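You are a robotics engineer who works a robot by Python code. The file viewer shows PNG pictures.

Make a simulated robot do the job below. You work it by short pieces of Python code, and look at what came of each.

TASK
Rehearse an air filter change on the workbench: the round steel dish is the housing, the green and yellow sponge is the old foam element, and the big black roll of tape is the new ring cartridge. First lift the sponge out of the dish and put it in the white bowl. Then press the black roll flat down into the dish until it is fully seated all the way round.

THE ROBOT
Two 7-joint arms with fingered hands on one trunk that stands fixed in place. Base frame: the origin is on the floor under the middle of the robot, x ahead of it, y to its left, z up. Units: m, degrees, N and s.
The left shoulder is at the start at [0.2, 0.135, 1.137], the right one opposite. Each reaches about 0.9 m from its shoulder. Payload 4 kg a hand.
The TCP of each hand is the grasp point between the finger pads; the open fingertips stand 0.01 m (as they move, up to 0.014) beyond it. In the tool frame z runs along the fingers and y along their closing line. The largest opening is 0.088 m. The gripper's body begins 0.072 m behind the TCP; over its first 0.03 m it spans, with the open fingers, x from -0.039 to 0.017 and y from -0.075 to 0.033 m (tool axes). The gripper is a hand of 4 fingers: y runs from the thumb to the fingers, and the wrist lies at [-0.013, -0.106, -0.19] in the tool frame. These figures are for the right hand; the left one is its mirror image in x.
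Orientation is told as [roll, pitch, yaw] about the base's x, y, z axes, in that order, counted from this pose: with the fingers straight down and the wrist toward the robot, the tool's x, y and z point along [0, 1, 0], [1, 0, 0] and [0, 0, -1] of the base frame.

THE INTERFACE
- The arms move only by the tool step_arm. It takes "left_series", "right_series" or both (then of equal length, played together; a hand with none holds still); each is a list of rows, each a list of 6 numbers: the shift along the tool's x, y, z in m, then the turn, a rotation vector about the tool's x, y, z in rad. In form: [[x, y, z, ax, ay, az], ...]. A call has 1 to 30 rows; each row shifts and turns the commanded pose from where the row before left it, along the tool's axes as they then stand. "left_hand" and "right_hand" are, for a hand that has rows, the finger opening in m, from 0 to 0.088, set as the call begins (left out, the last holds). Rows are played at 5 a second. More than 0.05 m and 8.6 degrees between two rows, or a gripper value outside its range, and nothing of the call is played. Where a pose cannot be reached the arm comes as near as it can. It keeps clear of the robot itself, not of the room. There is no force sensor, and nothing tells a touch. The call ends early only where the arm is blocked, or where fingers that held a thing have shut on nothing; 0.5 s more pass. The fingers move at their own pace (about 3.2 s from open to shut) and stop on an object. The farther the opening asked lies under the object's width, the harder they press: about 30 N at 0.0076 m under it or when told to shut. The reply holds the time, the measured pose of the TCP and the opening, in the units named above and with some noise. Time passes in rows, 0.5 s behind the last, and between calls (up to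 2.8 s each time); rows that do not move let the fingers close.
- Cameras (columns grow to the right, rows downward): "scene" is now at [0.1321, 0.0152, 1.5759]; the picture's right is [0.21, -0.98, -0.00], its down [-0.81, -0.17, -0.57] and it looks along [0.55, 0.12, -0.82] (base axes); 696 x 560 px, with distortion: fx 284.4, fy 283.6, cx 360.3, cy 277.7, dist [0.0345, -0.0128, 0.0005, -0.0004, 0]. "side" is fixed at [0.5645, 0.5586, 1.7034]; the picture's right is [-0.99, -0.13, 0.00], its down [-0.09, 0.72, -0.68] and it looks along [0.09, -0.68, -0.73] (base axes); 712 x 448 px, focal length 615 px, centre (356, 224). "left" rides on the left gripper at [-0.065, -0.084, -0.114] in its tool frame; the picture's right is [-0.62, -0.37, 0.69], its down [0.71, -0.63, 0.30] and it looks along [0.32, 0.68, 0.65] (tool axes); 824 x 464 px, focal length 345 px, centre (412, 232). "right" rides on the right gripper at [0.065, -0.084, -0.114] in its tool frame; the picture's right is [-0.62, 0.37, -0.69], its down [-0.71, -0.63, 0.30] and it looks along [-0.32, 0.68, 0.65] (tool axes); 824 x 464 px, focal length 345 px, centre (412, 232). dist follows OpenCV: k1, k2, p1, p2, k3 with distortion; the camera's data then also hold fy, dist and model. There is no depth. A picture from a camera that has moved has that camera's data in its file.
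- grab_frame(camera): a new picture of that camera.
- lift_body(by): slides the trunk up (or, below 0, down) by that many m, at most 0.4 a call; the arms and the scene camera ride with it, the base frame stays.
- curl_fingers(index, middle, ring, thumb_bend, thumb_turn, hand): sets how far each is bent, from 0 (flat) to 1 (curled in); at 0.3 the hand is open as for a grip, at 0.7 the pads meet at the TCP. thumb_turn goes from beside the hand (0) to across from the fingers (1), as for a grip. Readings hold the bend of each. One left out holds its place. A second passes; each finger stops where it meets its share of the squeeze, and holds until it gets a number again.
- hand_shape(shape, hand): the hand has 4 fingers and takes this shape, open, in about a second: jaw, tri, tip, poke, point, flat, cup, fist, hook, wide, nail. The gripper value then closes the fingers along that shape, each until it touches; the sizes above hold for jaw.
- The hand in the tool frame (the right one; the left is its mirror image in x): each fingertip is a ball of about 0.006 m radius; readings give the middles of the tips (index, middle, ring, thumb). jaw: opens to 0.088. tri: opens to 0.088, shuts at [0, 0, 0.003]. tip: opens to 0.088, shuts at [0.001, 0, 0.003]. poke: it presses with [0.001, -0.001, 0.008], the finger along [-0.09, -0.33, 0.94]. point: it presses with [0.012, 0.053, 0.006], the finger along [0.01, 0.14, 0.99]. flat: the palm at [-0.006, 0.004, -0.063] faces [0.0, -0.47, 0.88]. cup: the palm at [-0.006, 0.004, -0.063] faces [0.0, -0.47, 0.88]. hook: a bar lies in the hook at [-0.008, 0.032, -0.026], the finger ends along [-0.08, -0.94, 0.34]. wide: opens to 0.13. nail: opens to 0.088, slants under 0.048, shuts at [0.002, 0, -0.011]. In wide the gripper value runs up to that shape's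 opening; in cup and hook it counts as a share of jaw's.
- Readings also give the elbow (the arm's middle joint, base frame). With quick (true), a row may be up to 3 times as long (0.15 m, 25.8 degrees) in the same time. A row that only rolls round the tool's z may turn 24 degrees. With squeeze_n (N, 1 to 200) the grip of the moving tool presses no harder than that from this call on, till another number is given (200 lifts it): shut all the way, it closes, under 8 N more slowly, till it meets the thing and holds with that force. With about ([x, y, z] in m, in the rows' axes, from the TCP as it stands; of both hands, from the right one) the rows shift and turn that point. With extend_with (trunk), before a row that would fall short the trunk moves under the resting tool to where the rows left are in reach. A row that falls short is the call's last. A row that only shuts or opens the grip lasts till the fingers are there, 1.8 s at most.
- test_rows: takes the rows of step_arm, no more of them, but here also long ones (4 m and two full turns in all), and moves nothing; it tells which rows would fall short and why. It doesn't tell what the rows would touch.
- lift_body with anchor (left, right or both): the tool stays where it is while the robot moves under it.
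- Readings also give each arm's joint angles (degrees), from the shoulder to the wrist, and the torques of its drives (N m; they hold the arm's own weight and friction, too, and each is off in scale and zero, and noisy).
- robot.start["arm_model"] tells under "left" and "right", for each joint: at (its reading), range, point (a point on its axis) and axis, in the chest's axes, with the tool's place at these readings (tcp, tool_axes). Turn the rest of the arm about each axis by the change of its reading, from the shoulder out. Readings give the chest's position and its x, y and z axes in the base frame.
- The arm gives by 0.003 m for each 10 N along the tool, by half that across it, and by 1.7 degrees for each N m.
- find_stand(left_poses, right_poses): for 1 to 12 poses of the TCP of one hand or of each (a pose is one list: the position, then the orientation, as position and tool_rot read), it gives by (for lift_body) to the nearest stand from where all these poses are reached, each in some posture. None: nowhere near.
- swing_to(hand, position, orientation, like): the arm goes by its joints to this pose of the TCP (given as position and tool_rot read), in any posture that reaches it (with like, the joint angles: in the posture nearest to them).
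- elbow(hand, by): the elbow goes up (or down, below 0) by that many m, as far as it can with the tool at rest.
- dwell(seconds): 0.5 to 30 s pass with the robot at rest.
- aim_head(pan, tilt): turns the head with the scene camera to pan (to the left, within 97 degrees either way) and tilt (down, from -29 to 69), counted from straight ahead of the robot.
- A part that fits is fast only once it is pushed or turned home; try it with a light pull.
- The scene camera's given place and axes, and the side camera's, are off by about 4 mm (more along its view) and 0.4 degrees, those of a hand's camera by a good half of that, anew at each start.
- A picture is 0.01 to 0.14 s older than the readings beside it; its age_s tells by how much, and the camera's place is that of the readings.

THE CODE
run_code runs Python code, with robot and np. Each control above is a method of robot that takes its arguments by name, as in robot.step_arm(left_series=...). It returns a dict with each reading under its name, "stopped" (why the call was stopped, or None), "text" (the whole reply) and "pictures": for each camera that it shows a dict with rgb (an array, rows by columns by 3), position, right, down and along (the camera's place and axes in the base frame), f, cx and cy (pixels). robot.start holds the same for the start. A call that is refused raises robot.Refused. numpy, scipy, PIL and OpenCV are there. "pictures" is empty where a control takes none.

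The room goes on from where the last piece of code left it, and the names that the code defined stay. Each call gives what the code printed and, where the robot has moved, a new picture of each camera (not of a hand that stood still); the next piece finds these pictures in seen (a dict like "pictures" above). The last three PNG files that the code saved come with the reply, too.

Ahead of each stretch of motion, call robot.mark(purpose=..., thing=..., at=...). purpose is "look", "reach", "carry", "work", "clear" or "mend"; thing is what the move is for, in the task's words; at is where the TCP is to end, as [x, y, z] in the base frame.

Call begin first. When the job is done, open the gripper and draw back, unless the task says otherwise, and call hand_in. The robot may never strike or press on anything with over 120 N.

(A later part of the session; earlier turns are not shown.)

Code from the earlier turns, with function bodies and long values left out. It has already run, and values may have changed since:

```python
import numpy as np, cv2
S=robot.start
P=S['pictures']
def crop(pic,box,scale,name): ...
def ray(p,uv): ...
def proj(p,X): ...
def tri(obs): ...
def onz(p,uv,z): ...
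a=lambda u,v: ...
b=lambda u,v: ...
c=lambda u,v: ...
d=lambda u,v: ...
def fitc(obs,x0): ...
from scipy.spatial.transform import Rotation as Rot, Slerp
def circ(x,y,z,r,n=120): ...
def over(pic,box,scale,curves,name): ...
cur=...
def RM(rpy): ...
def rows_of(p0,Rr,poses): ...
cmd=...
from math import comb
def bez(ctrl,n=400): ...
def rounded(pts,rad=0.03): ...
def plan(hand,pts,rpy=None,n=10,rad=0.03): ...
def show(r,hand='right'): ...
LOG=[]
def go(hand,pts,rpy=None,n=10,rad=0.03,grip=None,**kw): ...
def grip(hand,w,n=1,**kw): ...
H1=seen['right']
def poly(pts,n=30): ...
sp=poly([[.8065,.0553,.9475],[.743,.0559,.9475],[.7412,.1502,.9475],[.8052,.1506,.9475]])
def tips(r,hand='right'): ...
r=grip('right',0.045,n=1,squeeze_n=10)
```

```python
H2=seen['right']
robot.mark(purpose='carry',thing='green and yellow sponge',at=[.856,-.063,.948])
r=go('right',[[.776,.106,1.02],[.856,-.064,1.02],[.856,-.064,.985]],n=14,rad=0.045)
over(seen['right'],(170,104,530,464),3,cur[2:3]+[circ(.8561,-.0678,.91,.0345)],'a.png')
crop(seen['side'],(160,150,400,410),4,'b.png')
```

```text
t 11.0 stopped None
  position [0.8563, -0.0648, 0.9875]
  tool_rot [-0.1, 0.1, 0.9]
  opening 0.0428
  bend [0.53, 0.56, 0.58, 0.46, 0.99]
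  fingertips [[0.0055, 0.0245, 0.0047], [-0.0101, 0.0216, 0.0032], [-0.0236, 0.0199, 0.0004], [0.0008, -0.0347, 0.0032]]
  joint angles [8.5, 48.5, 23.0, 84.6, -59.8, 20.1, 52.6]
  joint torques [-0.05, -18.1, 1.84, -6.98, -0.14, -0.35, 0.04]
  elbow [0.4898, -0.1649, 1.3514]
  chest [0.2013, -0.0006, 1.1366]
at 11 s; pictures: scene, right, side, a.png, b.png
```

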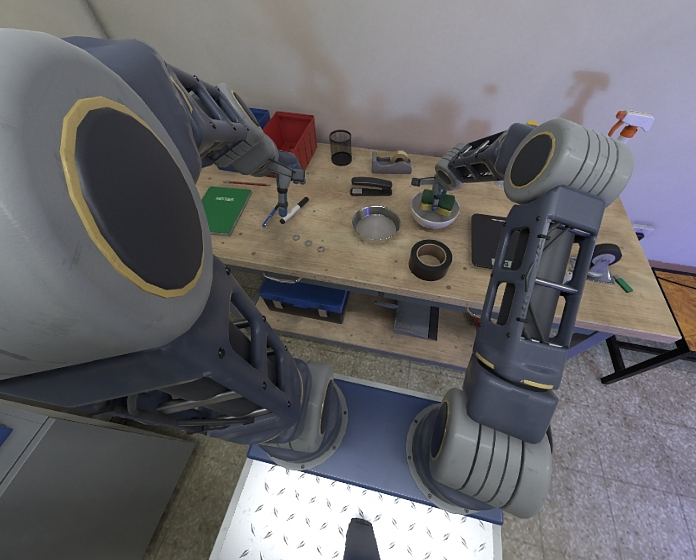

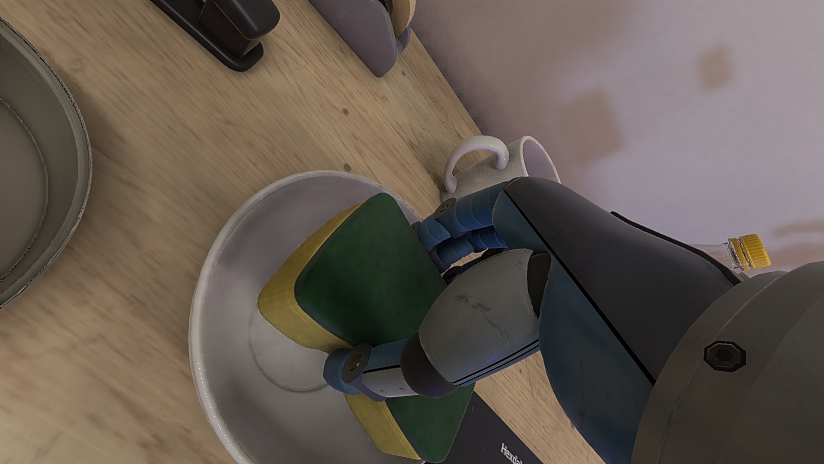

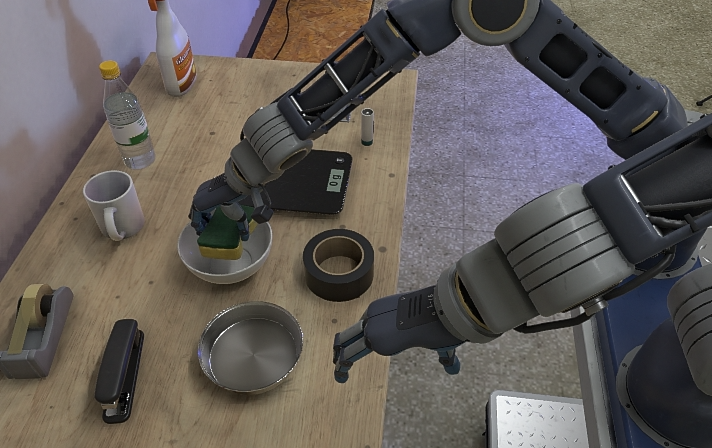

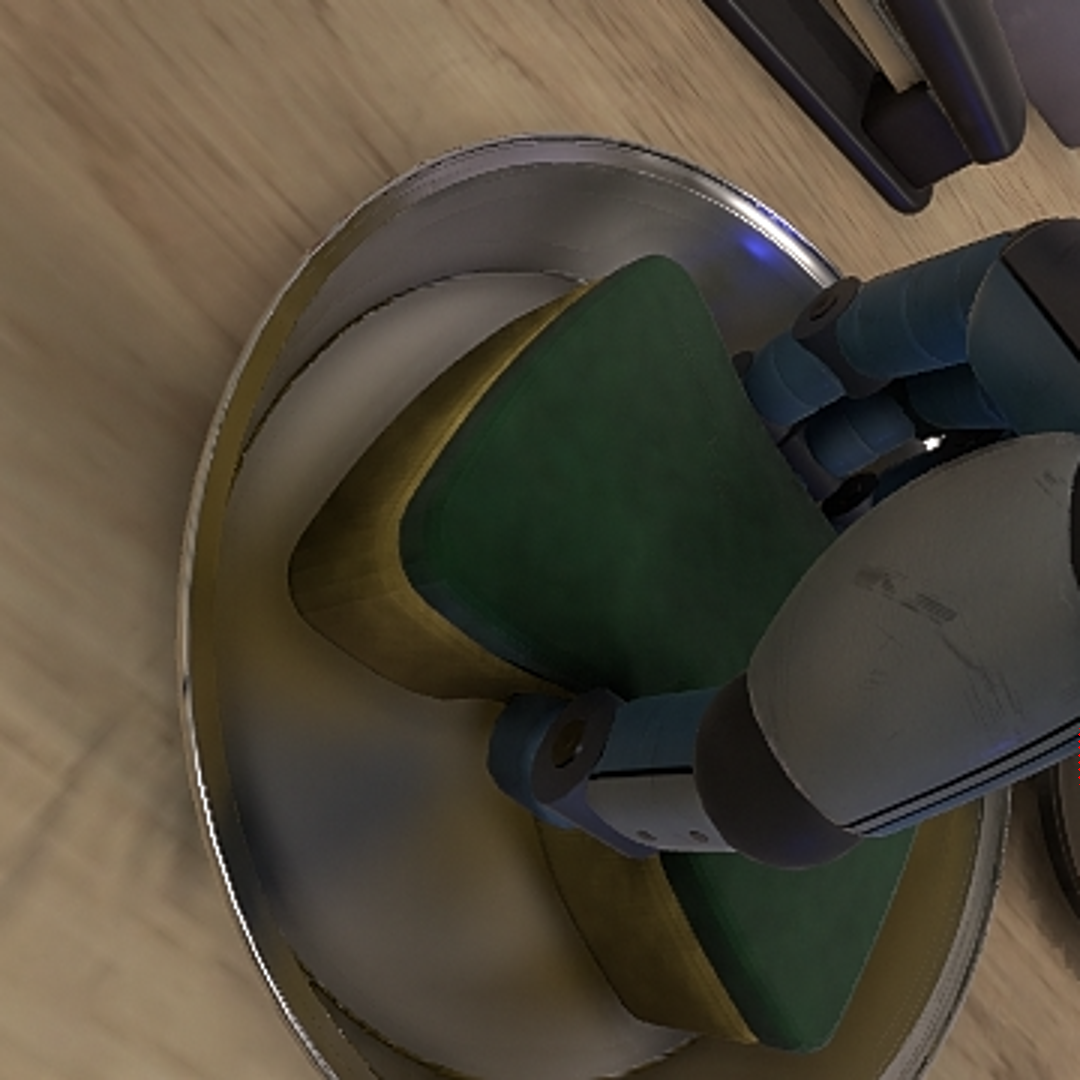

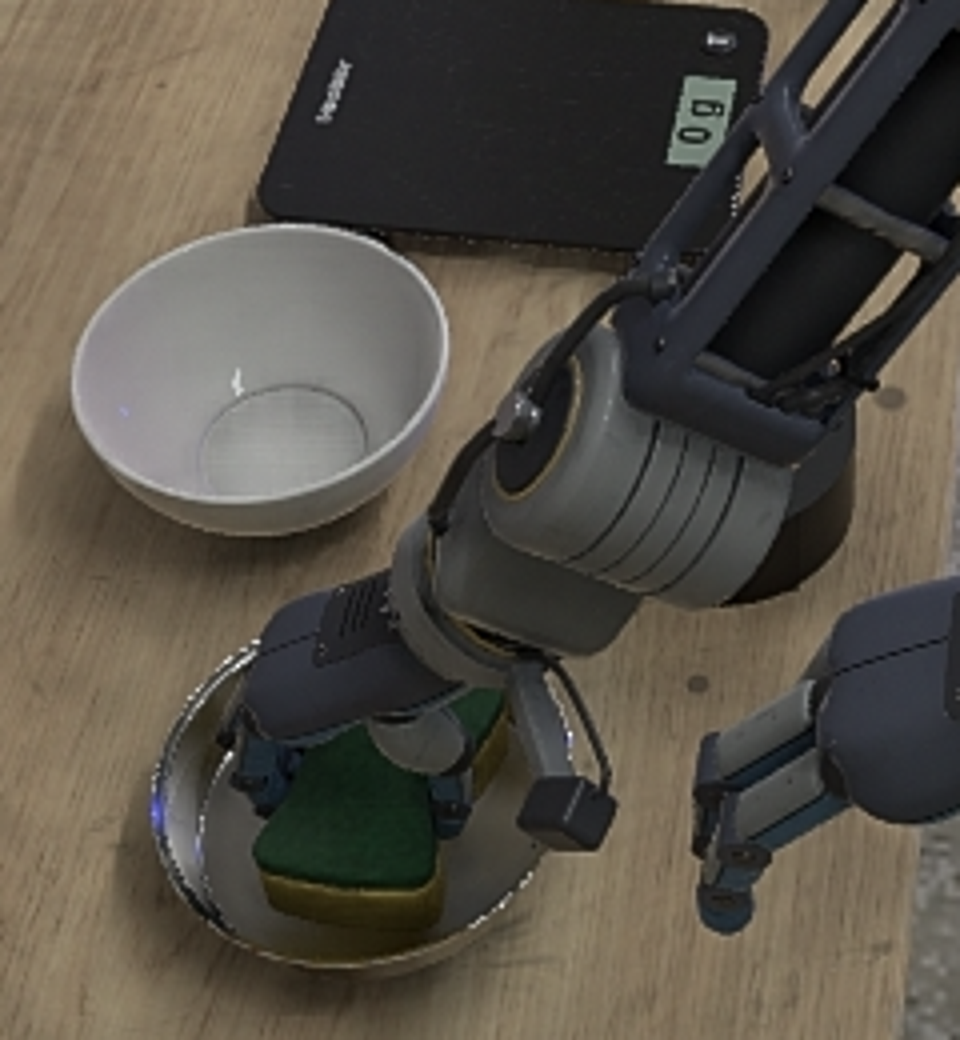

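```python
P3=dict(seen)
r=go('right',[[.859,-.063,.946]],n=5)
robot.mark(purpose='clear',thing='green and yellow sponge',at=[.859,-.063,1.0])
r=grip('right',0.076)
crop(r['pictures']['side'],(160,150,400,410),4,'b.png')
```

```text
t 12.3 stopped None
  position [0.8571, -0.063, 0.9474]
  tool_rot [-0.1, 0.1, 0.9]
  opening 0.0428
  bend [0.53, 0.56, 0.58, 0.46, 0.99]
  fingertips [[0.0055, 0.0245, 0.0047], [-0.0101, 0.0216, 0.0032], [-0.0236, 0.0199, 0.0004], [0.0008, -0.0347, 0.0032]]
  joint angles [4.5, 51.6, 16.6, 84.4, -62.8, 15.2, 58.0]
  joint torques [0.07, -18.43, 1.17, -6.74, -0.13, -0.3, 0.03]
  elbow [0.5036, -0.1486, 1.3328]
  chest [0.2013, -0.0006, 1.1366]
t 13.2 stopped None
  position [0.8571, -0.063, 0.9477]
  tool_rot [-0.1, 0.1, 0.9]
  opening 0.0737
  bend [0.35, 0.35, 0.35, 0.37, 0.98]
  fingertips [[0.0048, 0.0446, 0.0027], [-0.0099, 0.0441, 0.0027], [-0.0231, 0.0454, -0.0002], [-0.0002, -0.0452, 0.0014]]
  joint angles [4.5, 51.6, 16.6, 84.4, -62.8, 15.2, 58.0]
  joint torques [0.36, -18.29, 1.47, -7.09, -0.07, -0.26, 0.01]
  elbow [0.502, -0.1471, 1.3324]
  chest [0.2013, -0.0006, 1.1366]
Traceback (most recent call last):
  File "code9", line 6, in <module>
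    crop(r['pictures']['side'],(160,150,400,410),4,'b.png')
         ~~~~~~~~~~~~~^^^^^^^^
KeyError: 'side'
at 13 s; pictures: scene, right, side
```

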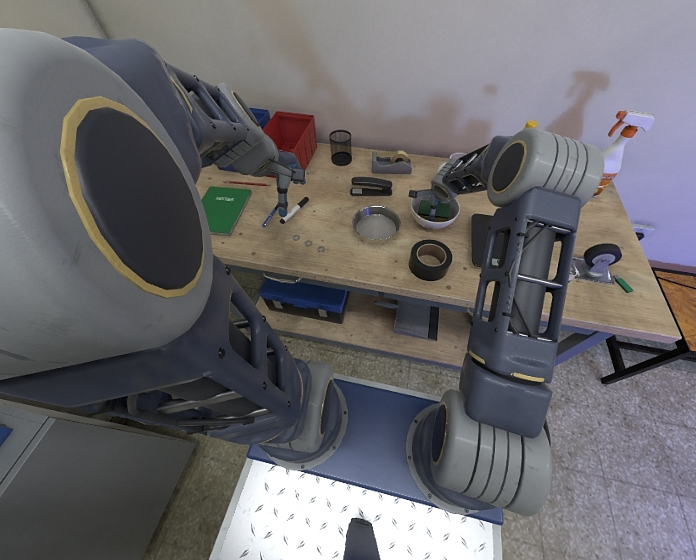

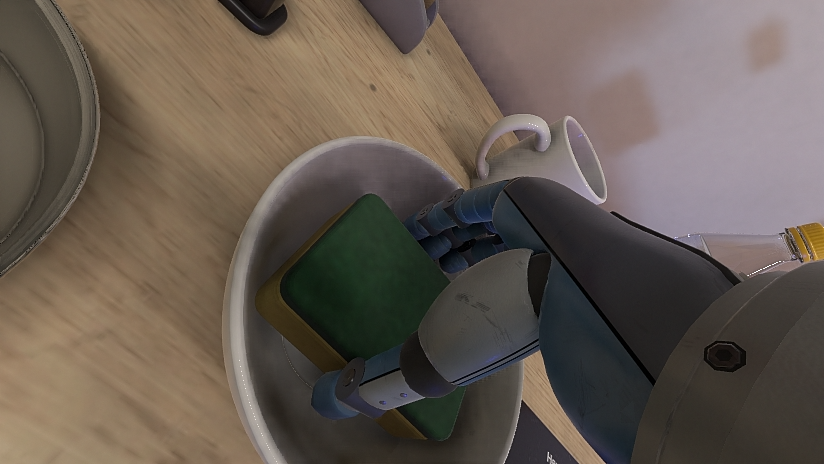

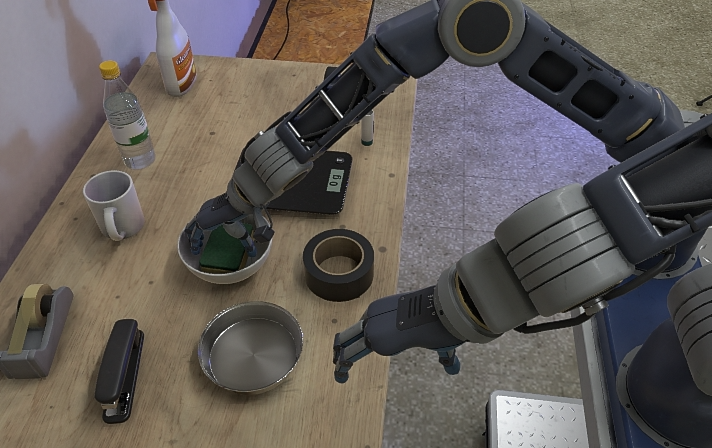

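```python
def avg(cam,n=6):
    L=[robot.grab_frame(camera=cam)['pictures'][cam] for i in range(n)]
    p=dict(L[-1]);p['rgb']=np.mean([x['rgb'] for x in L],0).round().astype(np.uint8);return p
P4={k:avg(k,4) for k in ['side','left','scene']}
crop(P4['side'],(190,220,390,400),5,'a.png')
crop(P4['left'],(490,0,824,200),4,'b.png')
h=lambda u,v:(H1,(170+u/3-.5,164+v/3-.5))
h2=lambda u,v:(H2,(170+u/3-.5,104+v/3-.5))
h3=lambda u,v:(P3['right'],(u,v)); H4=seen['right']; h4=lambda u,v:(H4,(u,v))
print('rim',fitc([h(435,70),h(57,500),h(150,220),h(700,195),h(795,380),h(130,800),h(750,780),h2(550,134),h2(177,640),h2(310,255),h2(800,235),h2(245,990),h2(985,960),h3(92,160),h3(45,62),h3(50,262),h4(100,115),h4(50,232)],[.77,.1,.94,.075]))
print('floor',fitc([h(380,176),h(92,500),h(180,275),h(600,265),h(400,857),h(200,785),h2(500,271),h2(330,345),h2(400,1060),h3(47,190),h3(25,122),h4(45,140),h4(22,218)],[.77,.1,.913,.063]))
print(robot.grab_frame(camera='side')['text'][:200])
```

```text
rim (array([0.7748, 0.0999, 0.9391, 0.0754]), np.float64(0.0011), np.float64(0.0006))
floor (array([0.7755, 0.1   , 0.9097, 0.0639]), np.float64(0.001), np.float64(0.0005))
taken
at 13 s; pictures: a.png, b.png
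```

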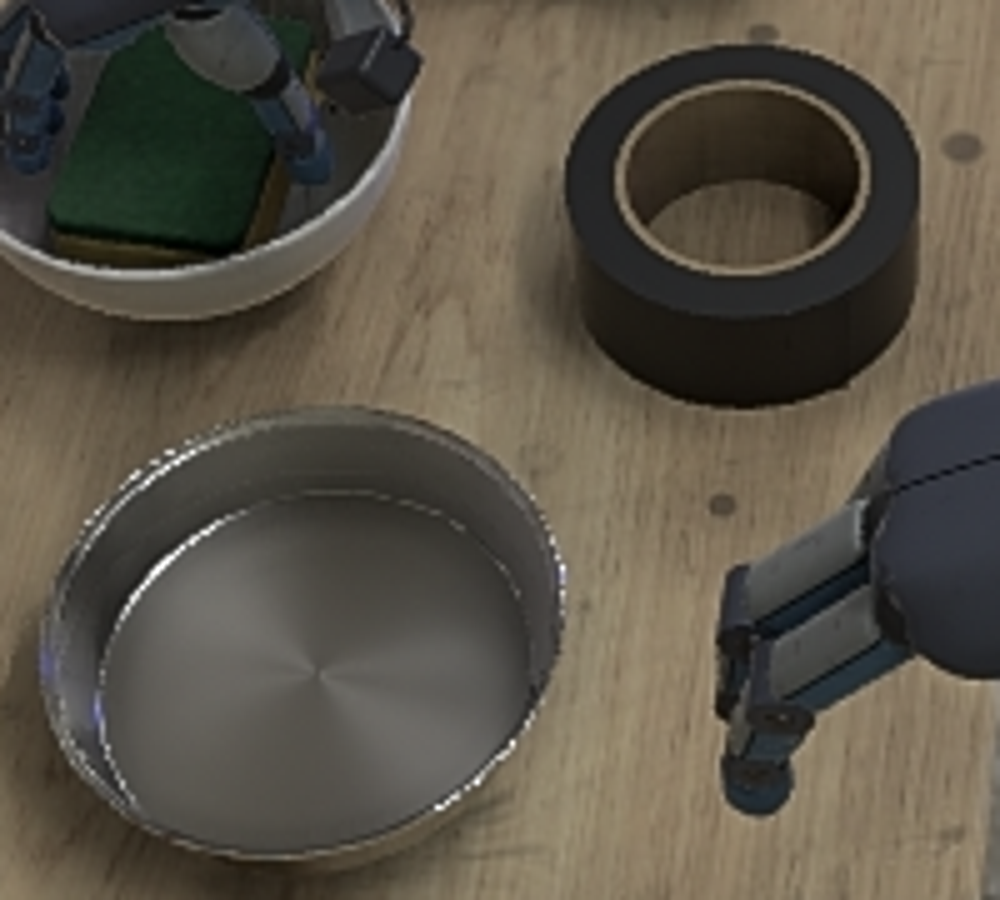

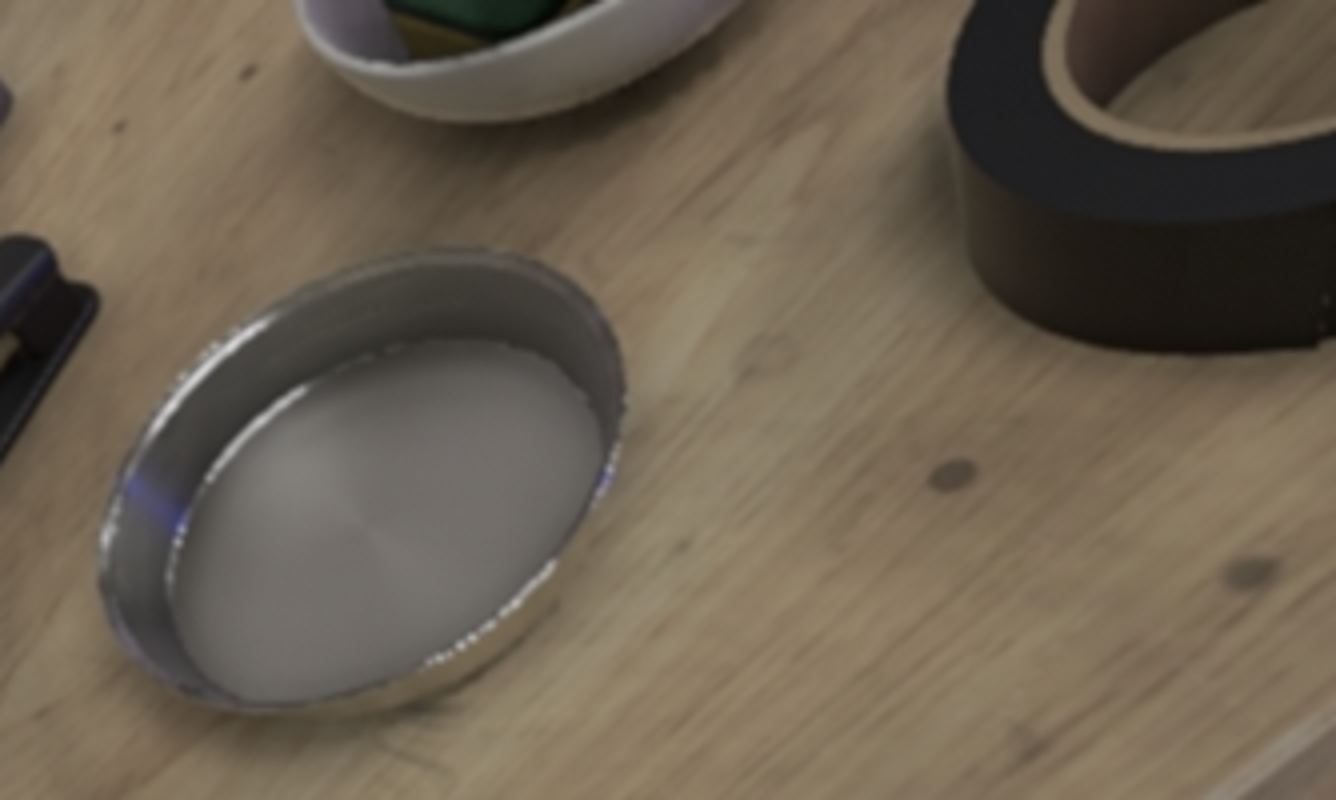

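```python
robot.mark(purpose='reach',thing='big black roll of tape',at=[.674,-.070,.922])
r=go('right',[[.859,-.063,1.015],[.673,-.070,1.015],[.673,-.070,.972]],n=13,rad=0.04,grip=0.08)
r=robot.hand_shape(shape='wide',hand='right');show(r)
```

```text
t 16.4 stopped None
  position [0.6717, -0.0688, 0.9746]
  tool_rot [-0.1, 0.1, 1.0]
  opening 0.0779
  bend [0.33, 0.34, 0.34, 0.36, 0.98]
  fingertips [[0.0049, 0.0459, 0.0031], [-0.0095, 0.0464, 0.0035], [-0.0236, 0.0461, 0.0], [0.0001, -0.0466, 0.0021]]
  joint angles [-44.1, 35.4, -43.8, 127.4, -50.8, -20.3, 67.5]
  joint torques [0.17, -11.94, -3.41, -4.81, 0.13, -0.21, 0.02]
  elbow [0.3841, 0.0057, 1.417]
  chest [0.2011, -0.0005, 1.1364]
t 17.3 stopped None
  position [0.6717, -0.0688, 0.9748]
  tool_rot [-0.1, 0.1, 0.9]
  opening 0.1283
  bend [0.14, 0.17, 0.15, 0.0, 1.0]
  fingertips [[0.0045, 0.0707, -0.0116], [-0.0096, 0.0689, -0.0104], [-0.0231, 0.0686, -0.0119], [-0.0001, -0.07, -0.0122]]
  joint angles [-44.1, 35.3, -43.7, 127.4, -50.8, -20.2, 67.6]
  joint torques [0.14, -11.81, -3.26, -4.89, 0.14, -0.21, 0.02]
  elbow [0.3841, 0.0057, 1.417]
  chest [0.2011, -0.0004, 1.1364]
at 17 s; pictures: scene, right, side
```

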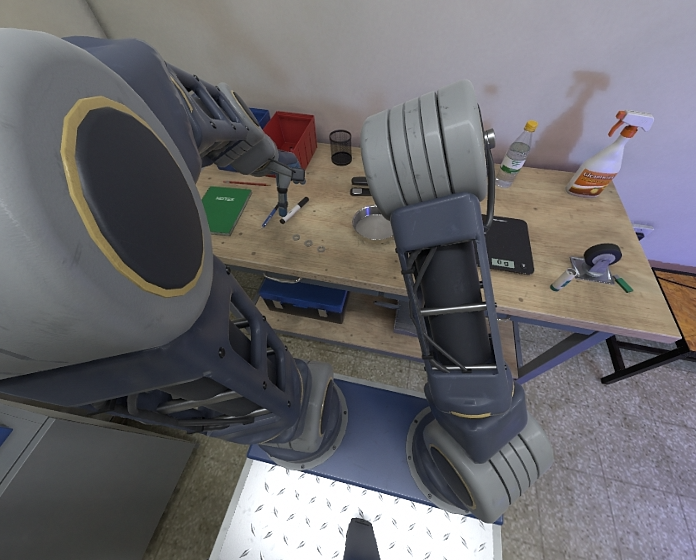

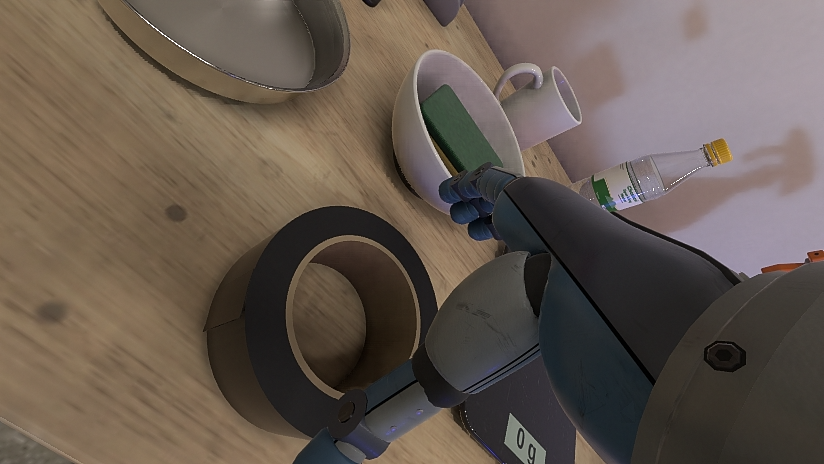

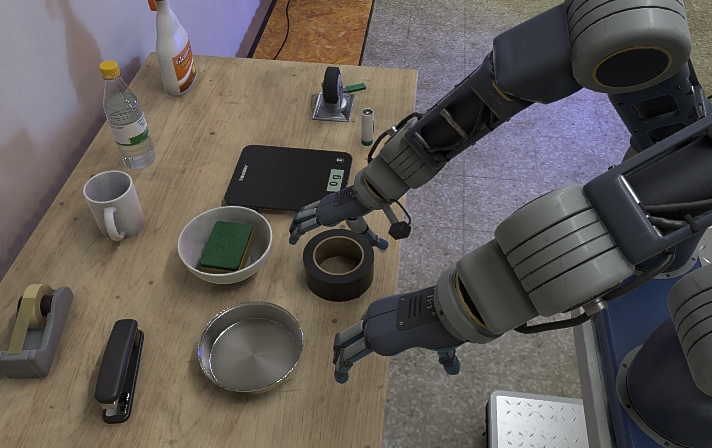

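```python
H5=seen['right'];P5=dict(seen)
over(H5,(180,154,520,464),3,[circ(.674,-.074,.9474,.0575),circ(.674,-.074,.8995,.0575),circ(.674,-.074,.9474,.038),tips(r)],'a.png')
over(seen['side'],(270,170,420,320),6,[tips(r)],'b.png')
L=robot.grab_frame(camera='left')['pictures']['left']
crop(L,(490,0,824,200),3,'c.png')
print(tips(r))
W=[[.673,-.07,.92],[.673,-.07,.99],[.775,.104,.99],[.775,.104,.93]]
print(robot.test_rows(right_series=rows_of(*cmd['right'],[(np.array(w),RM([0,0,1])) for w in W]))['text'])
```

```text
[[ 0.7423404  -0.0631695   0.98626872]
 [ 0.74076008 -0.07729813  0.98509647]
 [ 0.74067478 -0.0907985   0.98662055]
 [ 0.60173127 -0.06997787  0.98712231]]
every row is in reach
right fingertips at the last pose, as now bent (base frame): [[0.844, 0.111, 0.944], [0.843, 0.097, 0.942], [0.844, 0.083, 0.944], [0.703, 0.104, 0.944]]
at 17 s; pictures: scene, side, a.png, b.png, c.png
```

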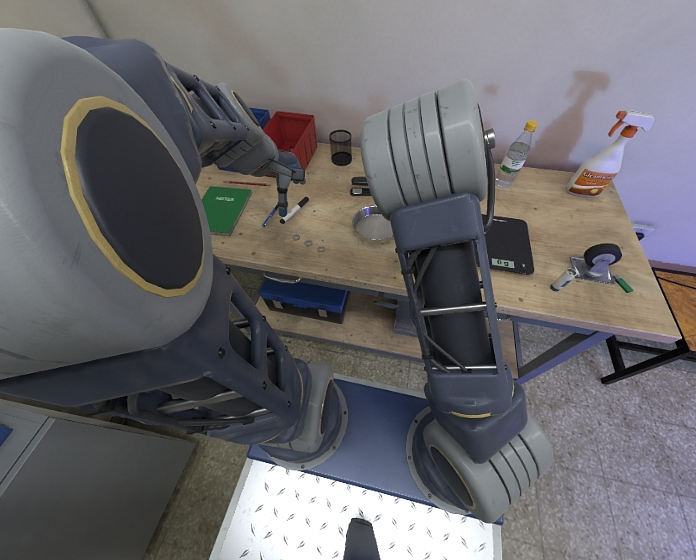

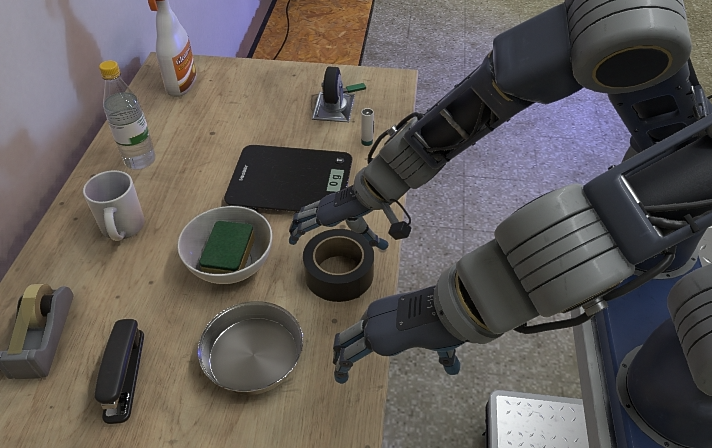

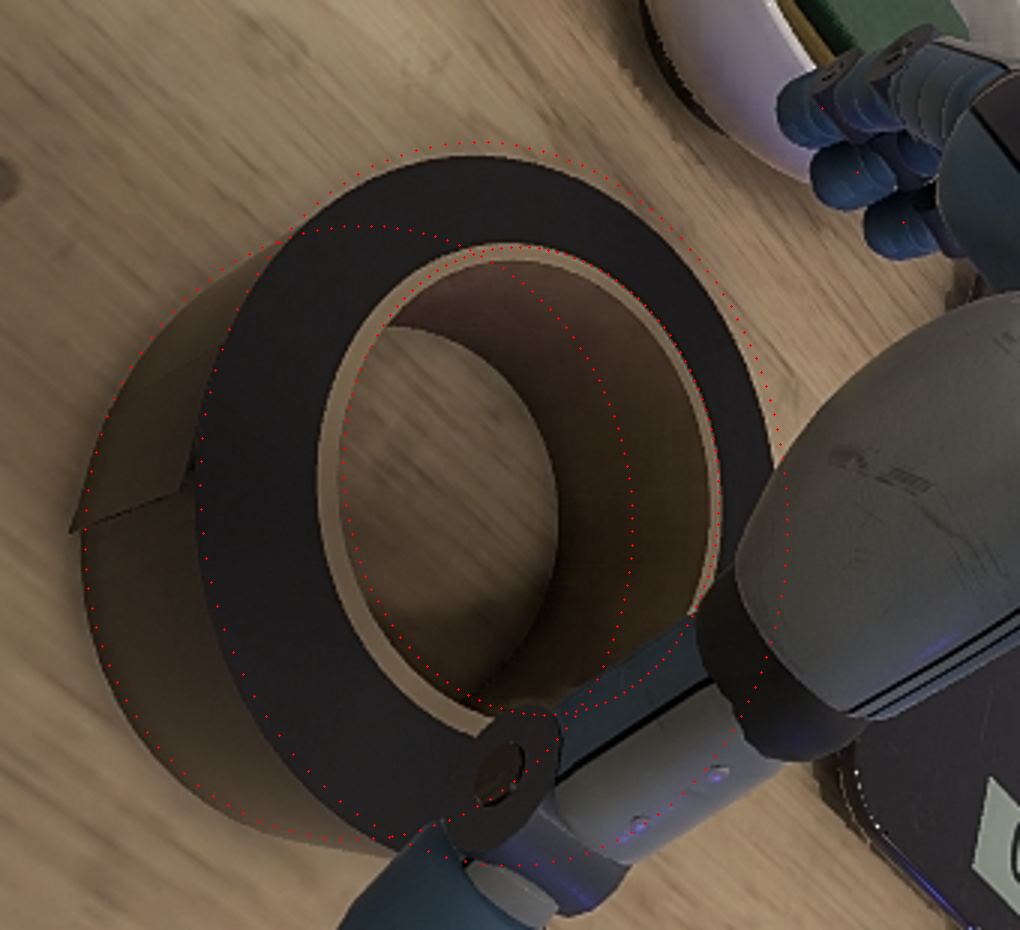

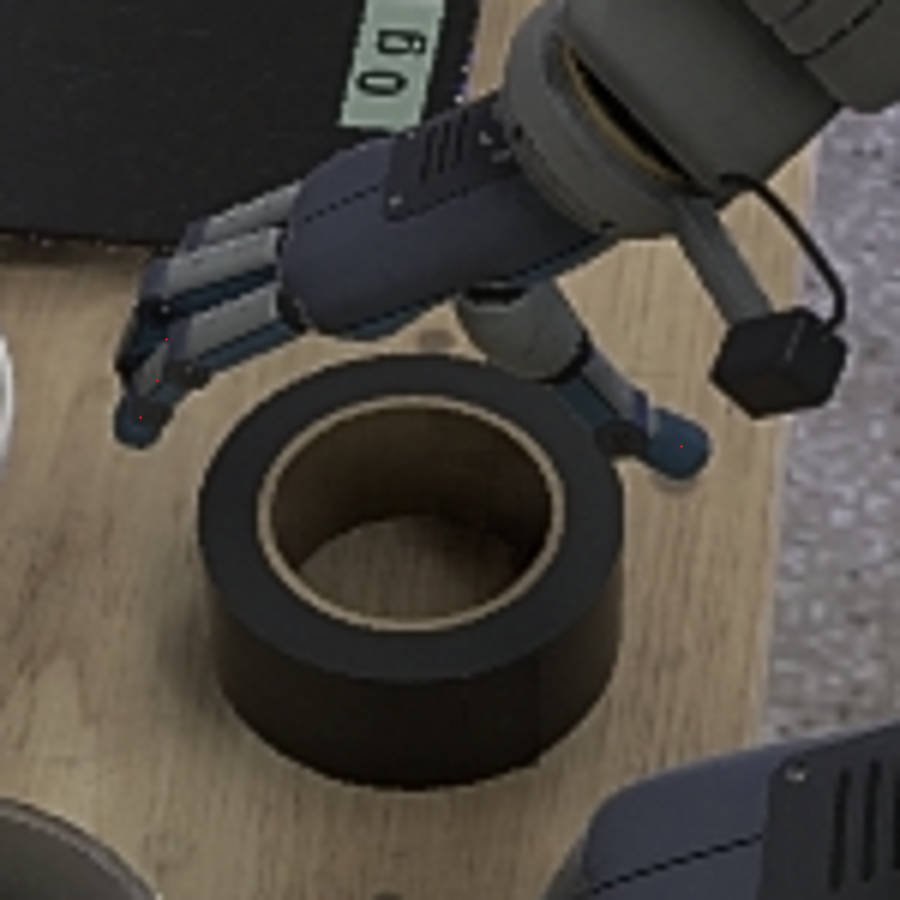

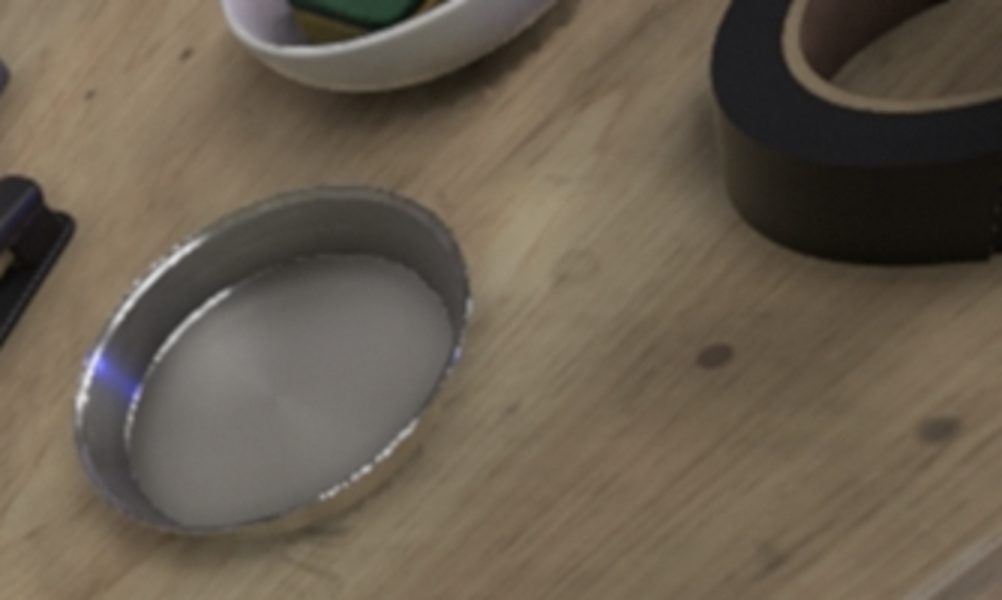

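```python
h5=lambda u,v:(H5,(180+u/3-.5,154+v/3-.5))
s5=lambda u,v:(P5['side'],(270+u/6-.5,170+v/6-.5))
Rt=RM(r['right_tool_rot']);pt=np.array(r['right_position'])
for n_,o in dict(thumbIP=[h5(500,773),s5(622,440)],idxDIP=[h5(835,70),s5(148,410)],idxPIP=[h5(905,48),s5(190,378)],thumbMCP=[h5(790,660),s5(565,365)]).items():
    X,e=tri(o);print(n_,(Rt.T@(X-pt)).round(4),e)
print('top outer',fitc([h5(480,155),h5(195,500),h5(290,240),h5(700,280),h5(770,450),h5(260,720),h5(370,840),d(490,507),d(725,710),d(600,842),d(362,620)],[.67,-.07,.947,.057]))
print('inner top',fitc([h5(515,260),h5(338,480),h5(708,500),h5(400,310),h5(640,315),h5(400,640),d(520,564),d(671,700),d(585,785),d(435,640)],[.67,-.07,.947,.04]))
print('bottom',fitc([h5(82,580),h5(130,735),h5(250,828),h5(200,290),d(530,890),d(400,840),d(320,740)],[.67,-.07,.9,.057]))
# thumb joint at other openings, on the plane of its disc
def toolpt(pic,uv,rr,x):
    o,dd=ray(pic,uv);R_=RM(rr['right_tool_rot']);o=R_.T@(o-np.array(rr['right_position']));dd=R_.T@dd
    return (o+dd*(x-o[0])/dd[0]).round(4)
print('wide',toolpt(H5,(346,411),r,.0085),r['right_fingertips'][3])
print('.088',toolpt(P['right'],(347,378),S,.0085),S['right_fingertips'][3])
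print('.045',toolpt(H2,(358.5,351),LOG[2],.0085),LOG[2]['right_fingertips'][3])
```

```text
thumbIP [ 0.007  -0.0553 -0.0206] [np.float64(0.0001), np.float64(0.0001)]
idxDIP [ 0.011   0.0665 -0.0214] [np.float64(0.0004), np.float64(0.0004)]
idxPIP [ 0.0142  0.0539 -0.0405] [np.float64(0.0008), np.float64(0.0008)]
thumbMCP [ 0.0016 -0.0402 -0.0442] [np.float64(0.0019), np.float64(0.0019)]
top outer (array([ 0.6733, -0.0746,  0.9454,  0.0573]), np.float64(0.0016), np.float64(0.0008))
inner top (array([ 0.6743, -0.0747,  0.9446,  0.0377]), np.float64(0.0011), np.float64(0.0006))
bottom (array([ 0.6713, -0.0741,  0.9078,  0.0579]), np.float64(0.001), np.float64(0.0007))
wide [ 0.0085 -0.0561 -0.0227] [-0.0001, -0.07, -0.0122]
.088 [ 0.0085 -0.0447 -0.0152] [0.0, -0.049, 0.0014]
.045 [ 0.0085 -0.0363 -0.0118] [0.0004, -0.0298, 0.0029]
at 17 s; pictures: none, as the robot has not moved
```

```python
W=[[.6285,-.067,.968],[.6285,-.067,.935],[.6285,-.067,1.01],[.73,.108,1.01],[.73,.108,.945],[.775,.104,.98]]
t=robot.test_rows(right_series=rows_of(*cmd['right'],[(np.array(w),RM([0,-4,1])) for w in W]))['text'];print(t)
if t.startswith('every row'):
    robot.mark(purpose='reach',thing='big black roll of tape',at=[.6285,-.067,.936])
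    r=go('right',[[.6285,-.067,.970],[.6285,-.067,.935]],[0,-4,1],n=9,rad=0.022,grip=0.045,squeeze_n=35)
    print(tips(r))
```

```text
every row is in reach
right fingertips at the last pose, as now bent (base frame): [[0.843, 0.111, 0.999], [0.843, 0.097, 0.997], [0.843, 0.083, 0.999], [0.703, 0.104, 0.989]]
t 19.5 stopped None
  position [0.6281, -0.0655, 0.9369]
  tool_rot [0.1, -4.0, 0.9]
  opening 0.0443
  bend [0.5, 0.5, 0.49, 0.5, 1.0]
  fingertips [[0.0061, 0.0278, 0.0029], [-0.0088, 0.0273, 0.0031], [-0.0232, 0.0296, 0.0002], [0.0002, -0.0288, 0.0019]]
  joint angles [-54.4, 45.0, -52.2, 138.4, -31.7, -37.1, 57.4]
  joint torques [-0.15, -11.69, -4.01, -3.25, 0.22, -0.23, 0.02]
  elbow [0.3791, 0.0707, 1.3766]
  chest [0.201, -0.0004, 1.1361]
[[ 0.65593449 -0.05895694  0.93595692]
 [ 0.65568557 -0.07386231  0.93569659]
 [ 0.65800543 -0.08823269  0.93872489]
 [ 0.599503   -0.0657459   0.93299599]]
at 20 s; pictures: scene, right, side
```

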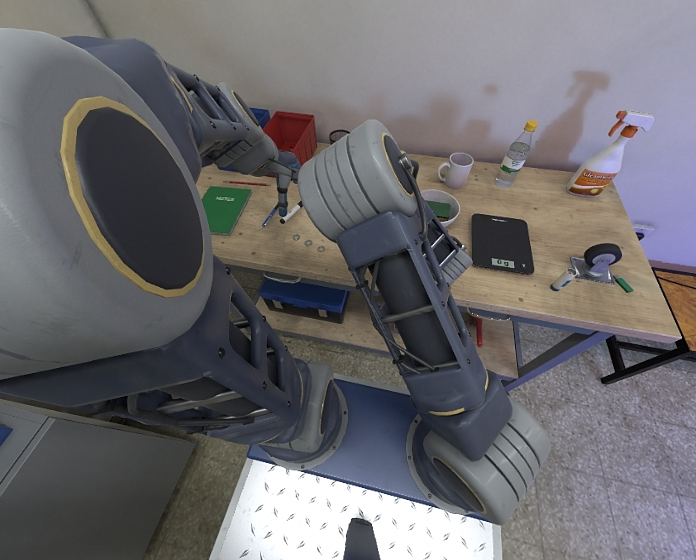

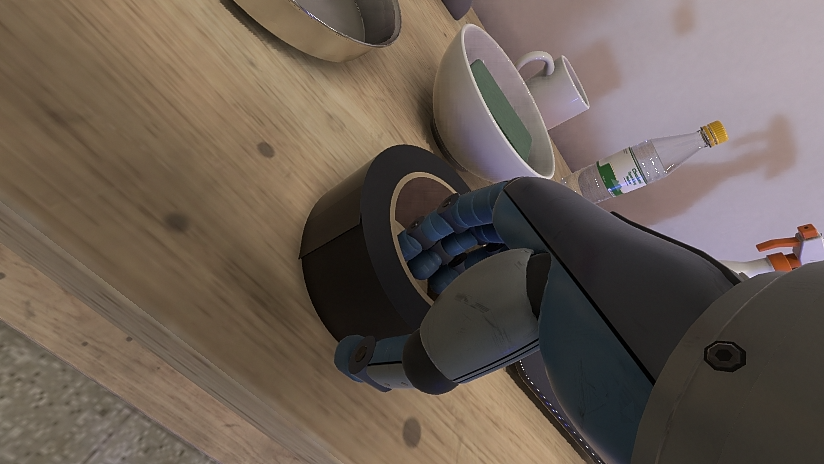

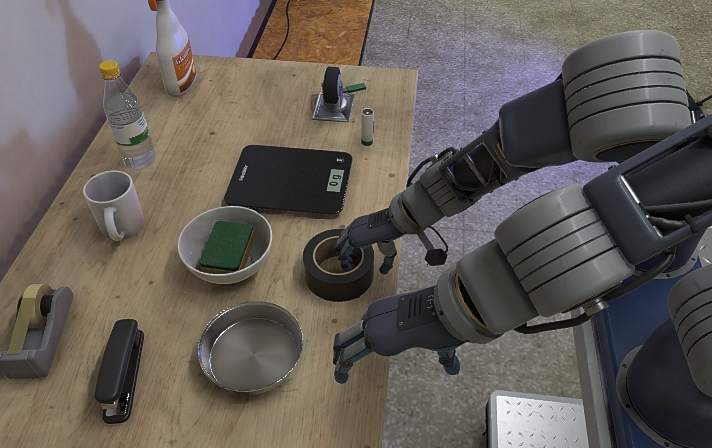

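```python
H6=seen['right'];r6=r
r=grip('right',0.0,n=1,squeeze_n=35)
print(tips(r))
AM=S['arm_model'];CH=np.array(S['chest position'])
def fk(hand,q):
    m=AM[hand];T=np.eye(4);pts=[];axs=[]
    for i in range(7):
        p=np.array(m['point'][i]);ax=np.array(m['axis'][i]);ax=ax/np.linalg.norm(ax)
        pts.append(T[:3,:3]@p+T[:3,3]+CH);axs.append(T[:3,:3]@ax)
        Rj=Rot.from_rotvec(ax*np.radians(q[i]-m['at'][i])).as_matrix();M=np.eye(4);M[:3,:3]=Rj;M[:3,3]=p-Rj@p;T=T@M
    return T[:3,:3]@m['tcp']+T[:3,3]+CH,T[:3,:3]@np.array(m['tool_axes']).T,np.array(pts),np.array(axs)
def simulate(q,poses):
    q=np.array(q,float);out=[]
    for p,R in poses:
        for it in range(8):
            x,Q,pts,axs=fk('right',q)
            J=np.r_[np.cross(axs,x-pts).T,axs.T];e=np.r_[p-x,Rot.from_matrix(R@Q.T).as_rotvec()]
            q+=np.degrees(np.linalg.pinv(J)@e)
        out.append((q.copy(),pts))
    return out
lp=fk('left',r['left_joint angles'])[2];lx=fk('left',r['left_joint angles'])[0]
LA=np.vstack([np.linspace(lp[3],lp[5],30),np.linspace(lp[5],lx,20),np.linspace(lp[1],lp[3],30)])
for yaw in [1,15,30]:
    Rz=Rot.from_euler('z',yaw,degrees=True).as_matrix();tc=np.array([.775,.1,0])+Rz@[-.046,.009,0]
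    o=simulate(r['right_joint angles'],plan('right',[[.6285,-.067,1.01],[tc[0],tc[1],1.01],[tc[0],tc[1],.947]],[0,-4,yaw],n=14))
    print(yaw,[round(np.linalg.norm(LA-p[3],axis=1).min(),3) for q,p in o],o[-1][0].round(0),o[-1][1][3].round(3))
```

```text
t 21.8 stopped None
  position [0.6281, -0.0654, 0.937]
  tool_rot [0.2, -3.9, 0.9]
  opening 0.0106
  bend [0.65, 0.68, 0.64, 0.63, 1.0]
  fingertips [[0.0075, 0.0124, 0.0025], [-0.01, 0.0088, 0.0031], [-0.0215, 0.0133, 0.0002], [0.0026, -0.0144, 0.0035]]
  joint angles [-54.4, 45.0, -52.2, 138.4, -31.8, -37.1, 57.4]
  joint torques [0.41, -12.04, -4.23, -3.12, 0.22, -0.17, 0.05]
  elbow [0.3791, 0.0707, 1.3766]
  chest [0.201, -0.0004, 1.1361]
[[ 0.64052005 -0.05769528  0.93537531]
 [ 0.63724863 -0.07524663  0.93447091]
 [ 0.64172396 -0.0866878   0.93763019]
 [ 0.61393149 -0.06301005  0.93253776]]
1 [np.float64(0.16), np.float64(0.161), np.float64(0.166), np.float64(0.174), np.float64(0.175), np.float64(0.169), np.float64(0.166), np.float64(0.166), np.float64(0.169), np.float64(0.171), np.float64(0.161), np.float64(0.153), np.float64(0.149), np.float64(0.147)] [-55.  48. -36. 106. -39.  -4.  76.] [0.382 0.09  1.356]
15 [np.float64(0.16), np.float64(0.163), np.float64(0.168), np.float64(0.179), np.float64(0.183), np.float64(0.179), np.float64(0.179), np.float64(0.181), np.float64(0.188), np.float64(0.194), np.float64(0.18), np.float64(0.169), np.float64(0.164), np.float64(0.163)] [-51.  47. -36. 109. -50. -17.  73.] [0.395 0.073 1.361]
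30 [np.float64(0.161), np.float64(0.164), np.float64(0.171), np.float64(0.183), np.float64(0.19), np.float64(0.19), np.float64(0.19), np.float64(0.193), np.float64(0.197), np.float64(0.197), np.float64(0.193), np.float64(0.191), np.float64(0.19), np.float64(0.19)] [-44.  46. -34. 108. -61. -28.  67.] [0.416 0.048 1.363]
at 22 s; pictures: scene, right, side
```

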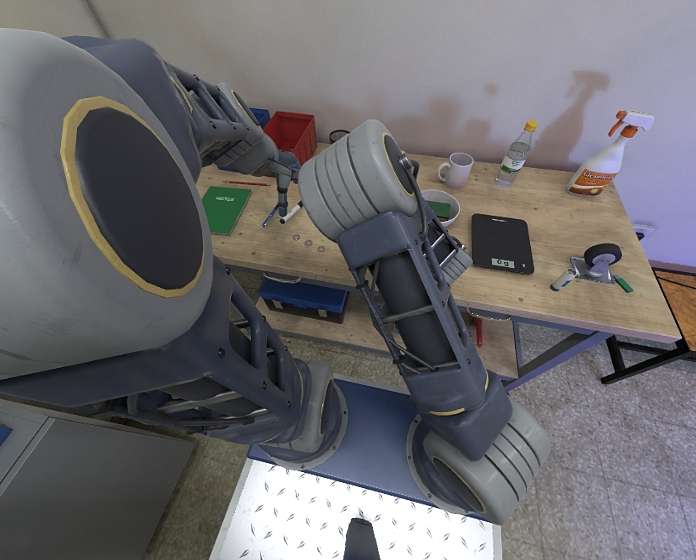

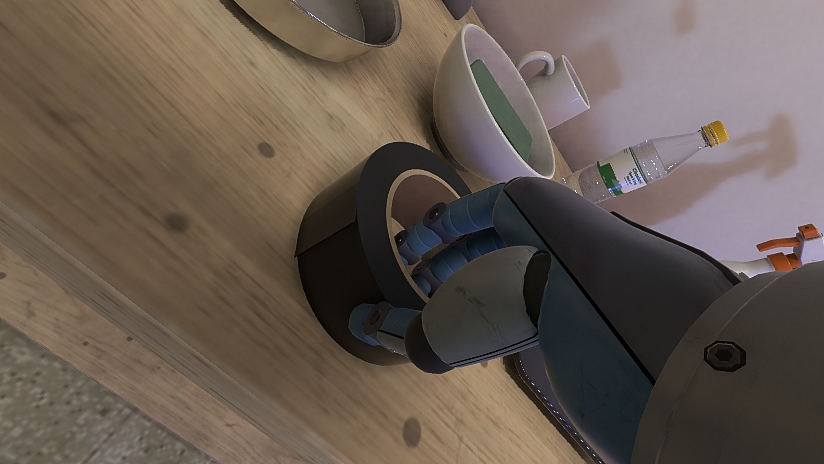

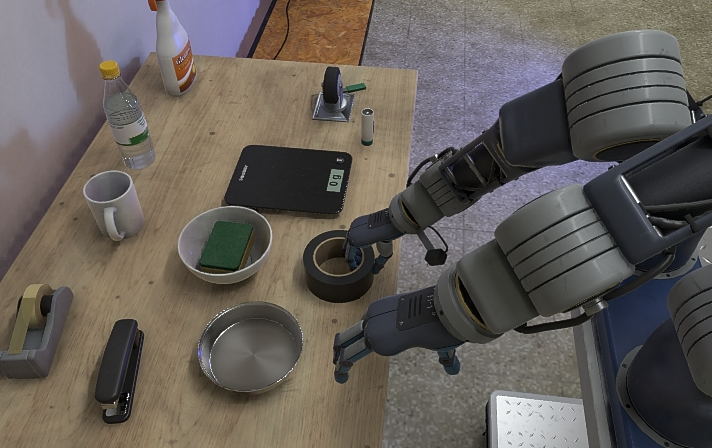

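```python
H7=seen['right'];r7=r
robot.mark(purpose='carry',thing='big black roll of tape',at=[.731,.085,.949])
r=go('right',[[.631,-.067,.972]],[0,-4,4],n=5)
```

```text
t 23.3 stopped None
  position [0.6313, -0.066, 0.9736]
  tool_rot [0.1, -4.1, 4.0]
  opening 0.0097
  bend [0.64, 0.66, 0.64, 0.64, 1.0]
  fingertips [[0.0049, 0.0127, 0.0031], [-0.0086, 0.0101, 0.0025], [-0.0222, 0.0124, -0.0001], [0.0035, -0.0115, 0.0018]]
  joint angles [-54.1, 36.5, -53.6, 138.0, -39.0, -32.1, 56.1]
  joint torques [-0.38, -11.47, -4.34, -4.45, 0.21, -0.4, -0.02]
  elbow [0.3612, 0.0356, 1.4135]
  chest [0.2011, -0.0004, 1.1361]
at 23 s; pictures: scene, right, side
```

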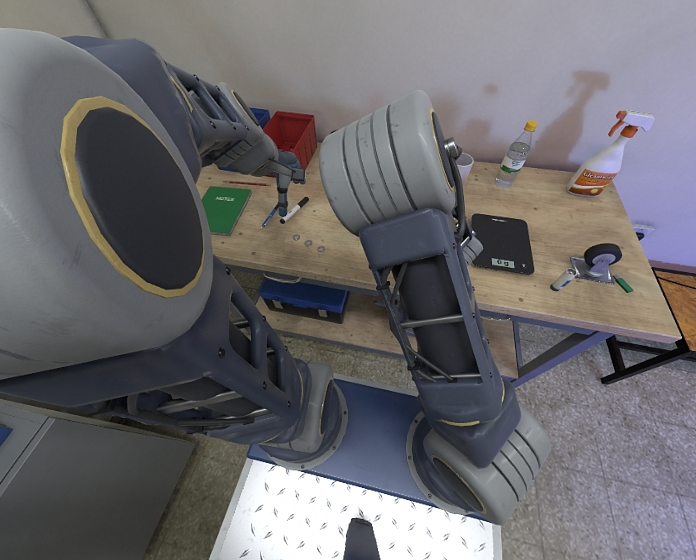

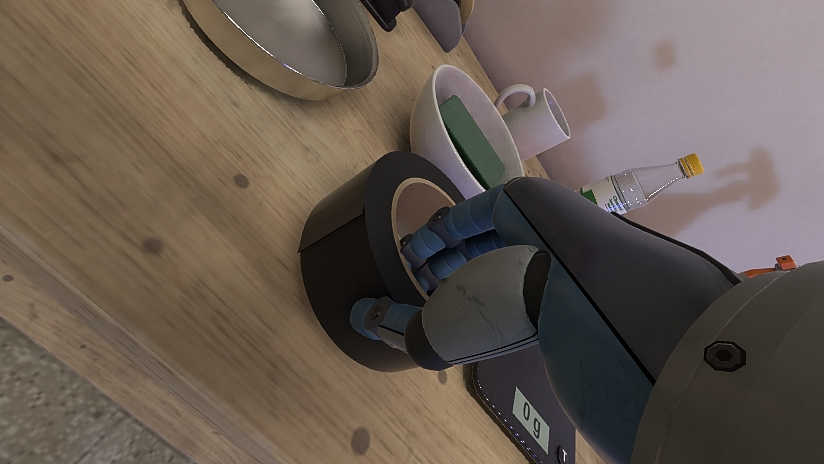

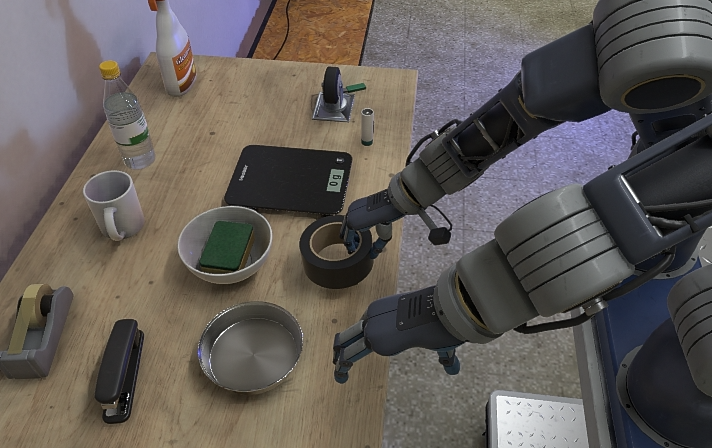

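```python
H8=seen['right'];r8=r;P8=dict(seen)
crop(H8,(280,130,500,380),4,'a.png');crop(H6,(280,130,500,380),4,'b.png');crop(P8['side'],(285,195,405,305),8,'c.png')
```

```text
at 23 s; pictures: a.png, b.png, c.png
```

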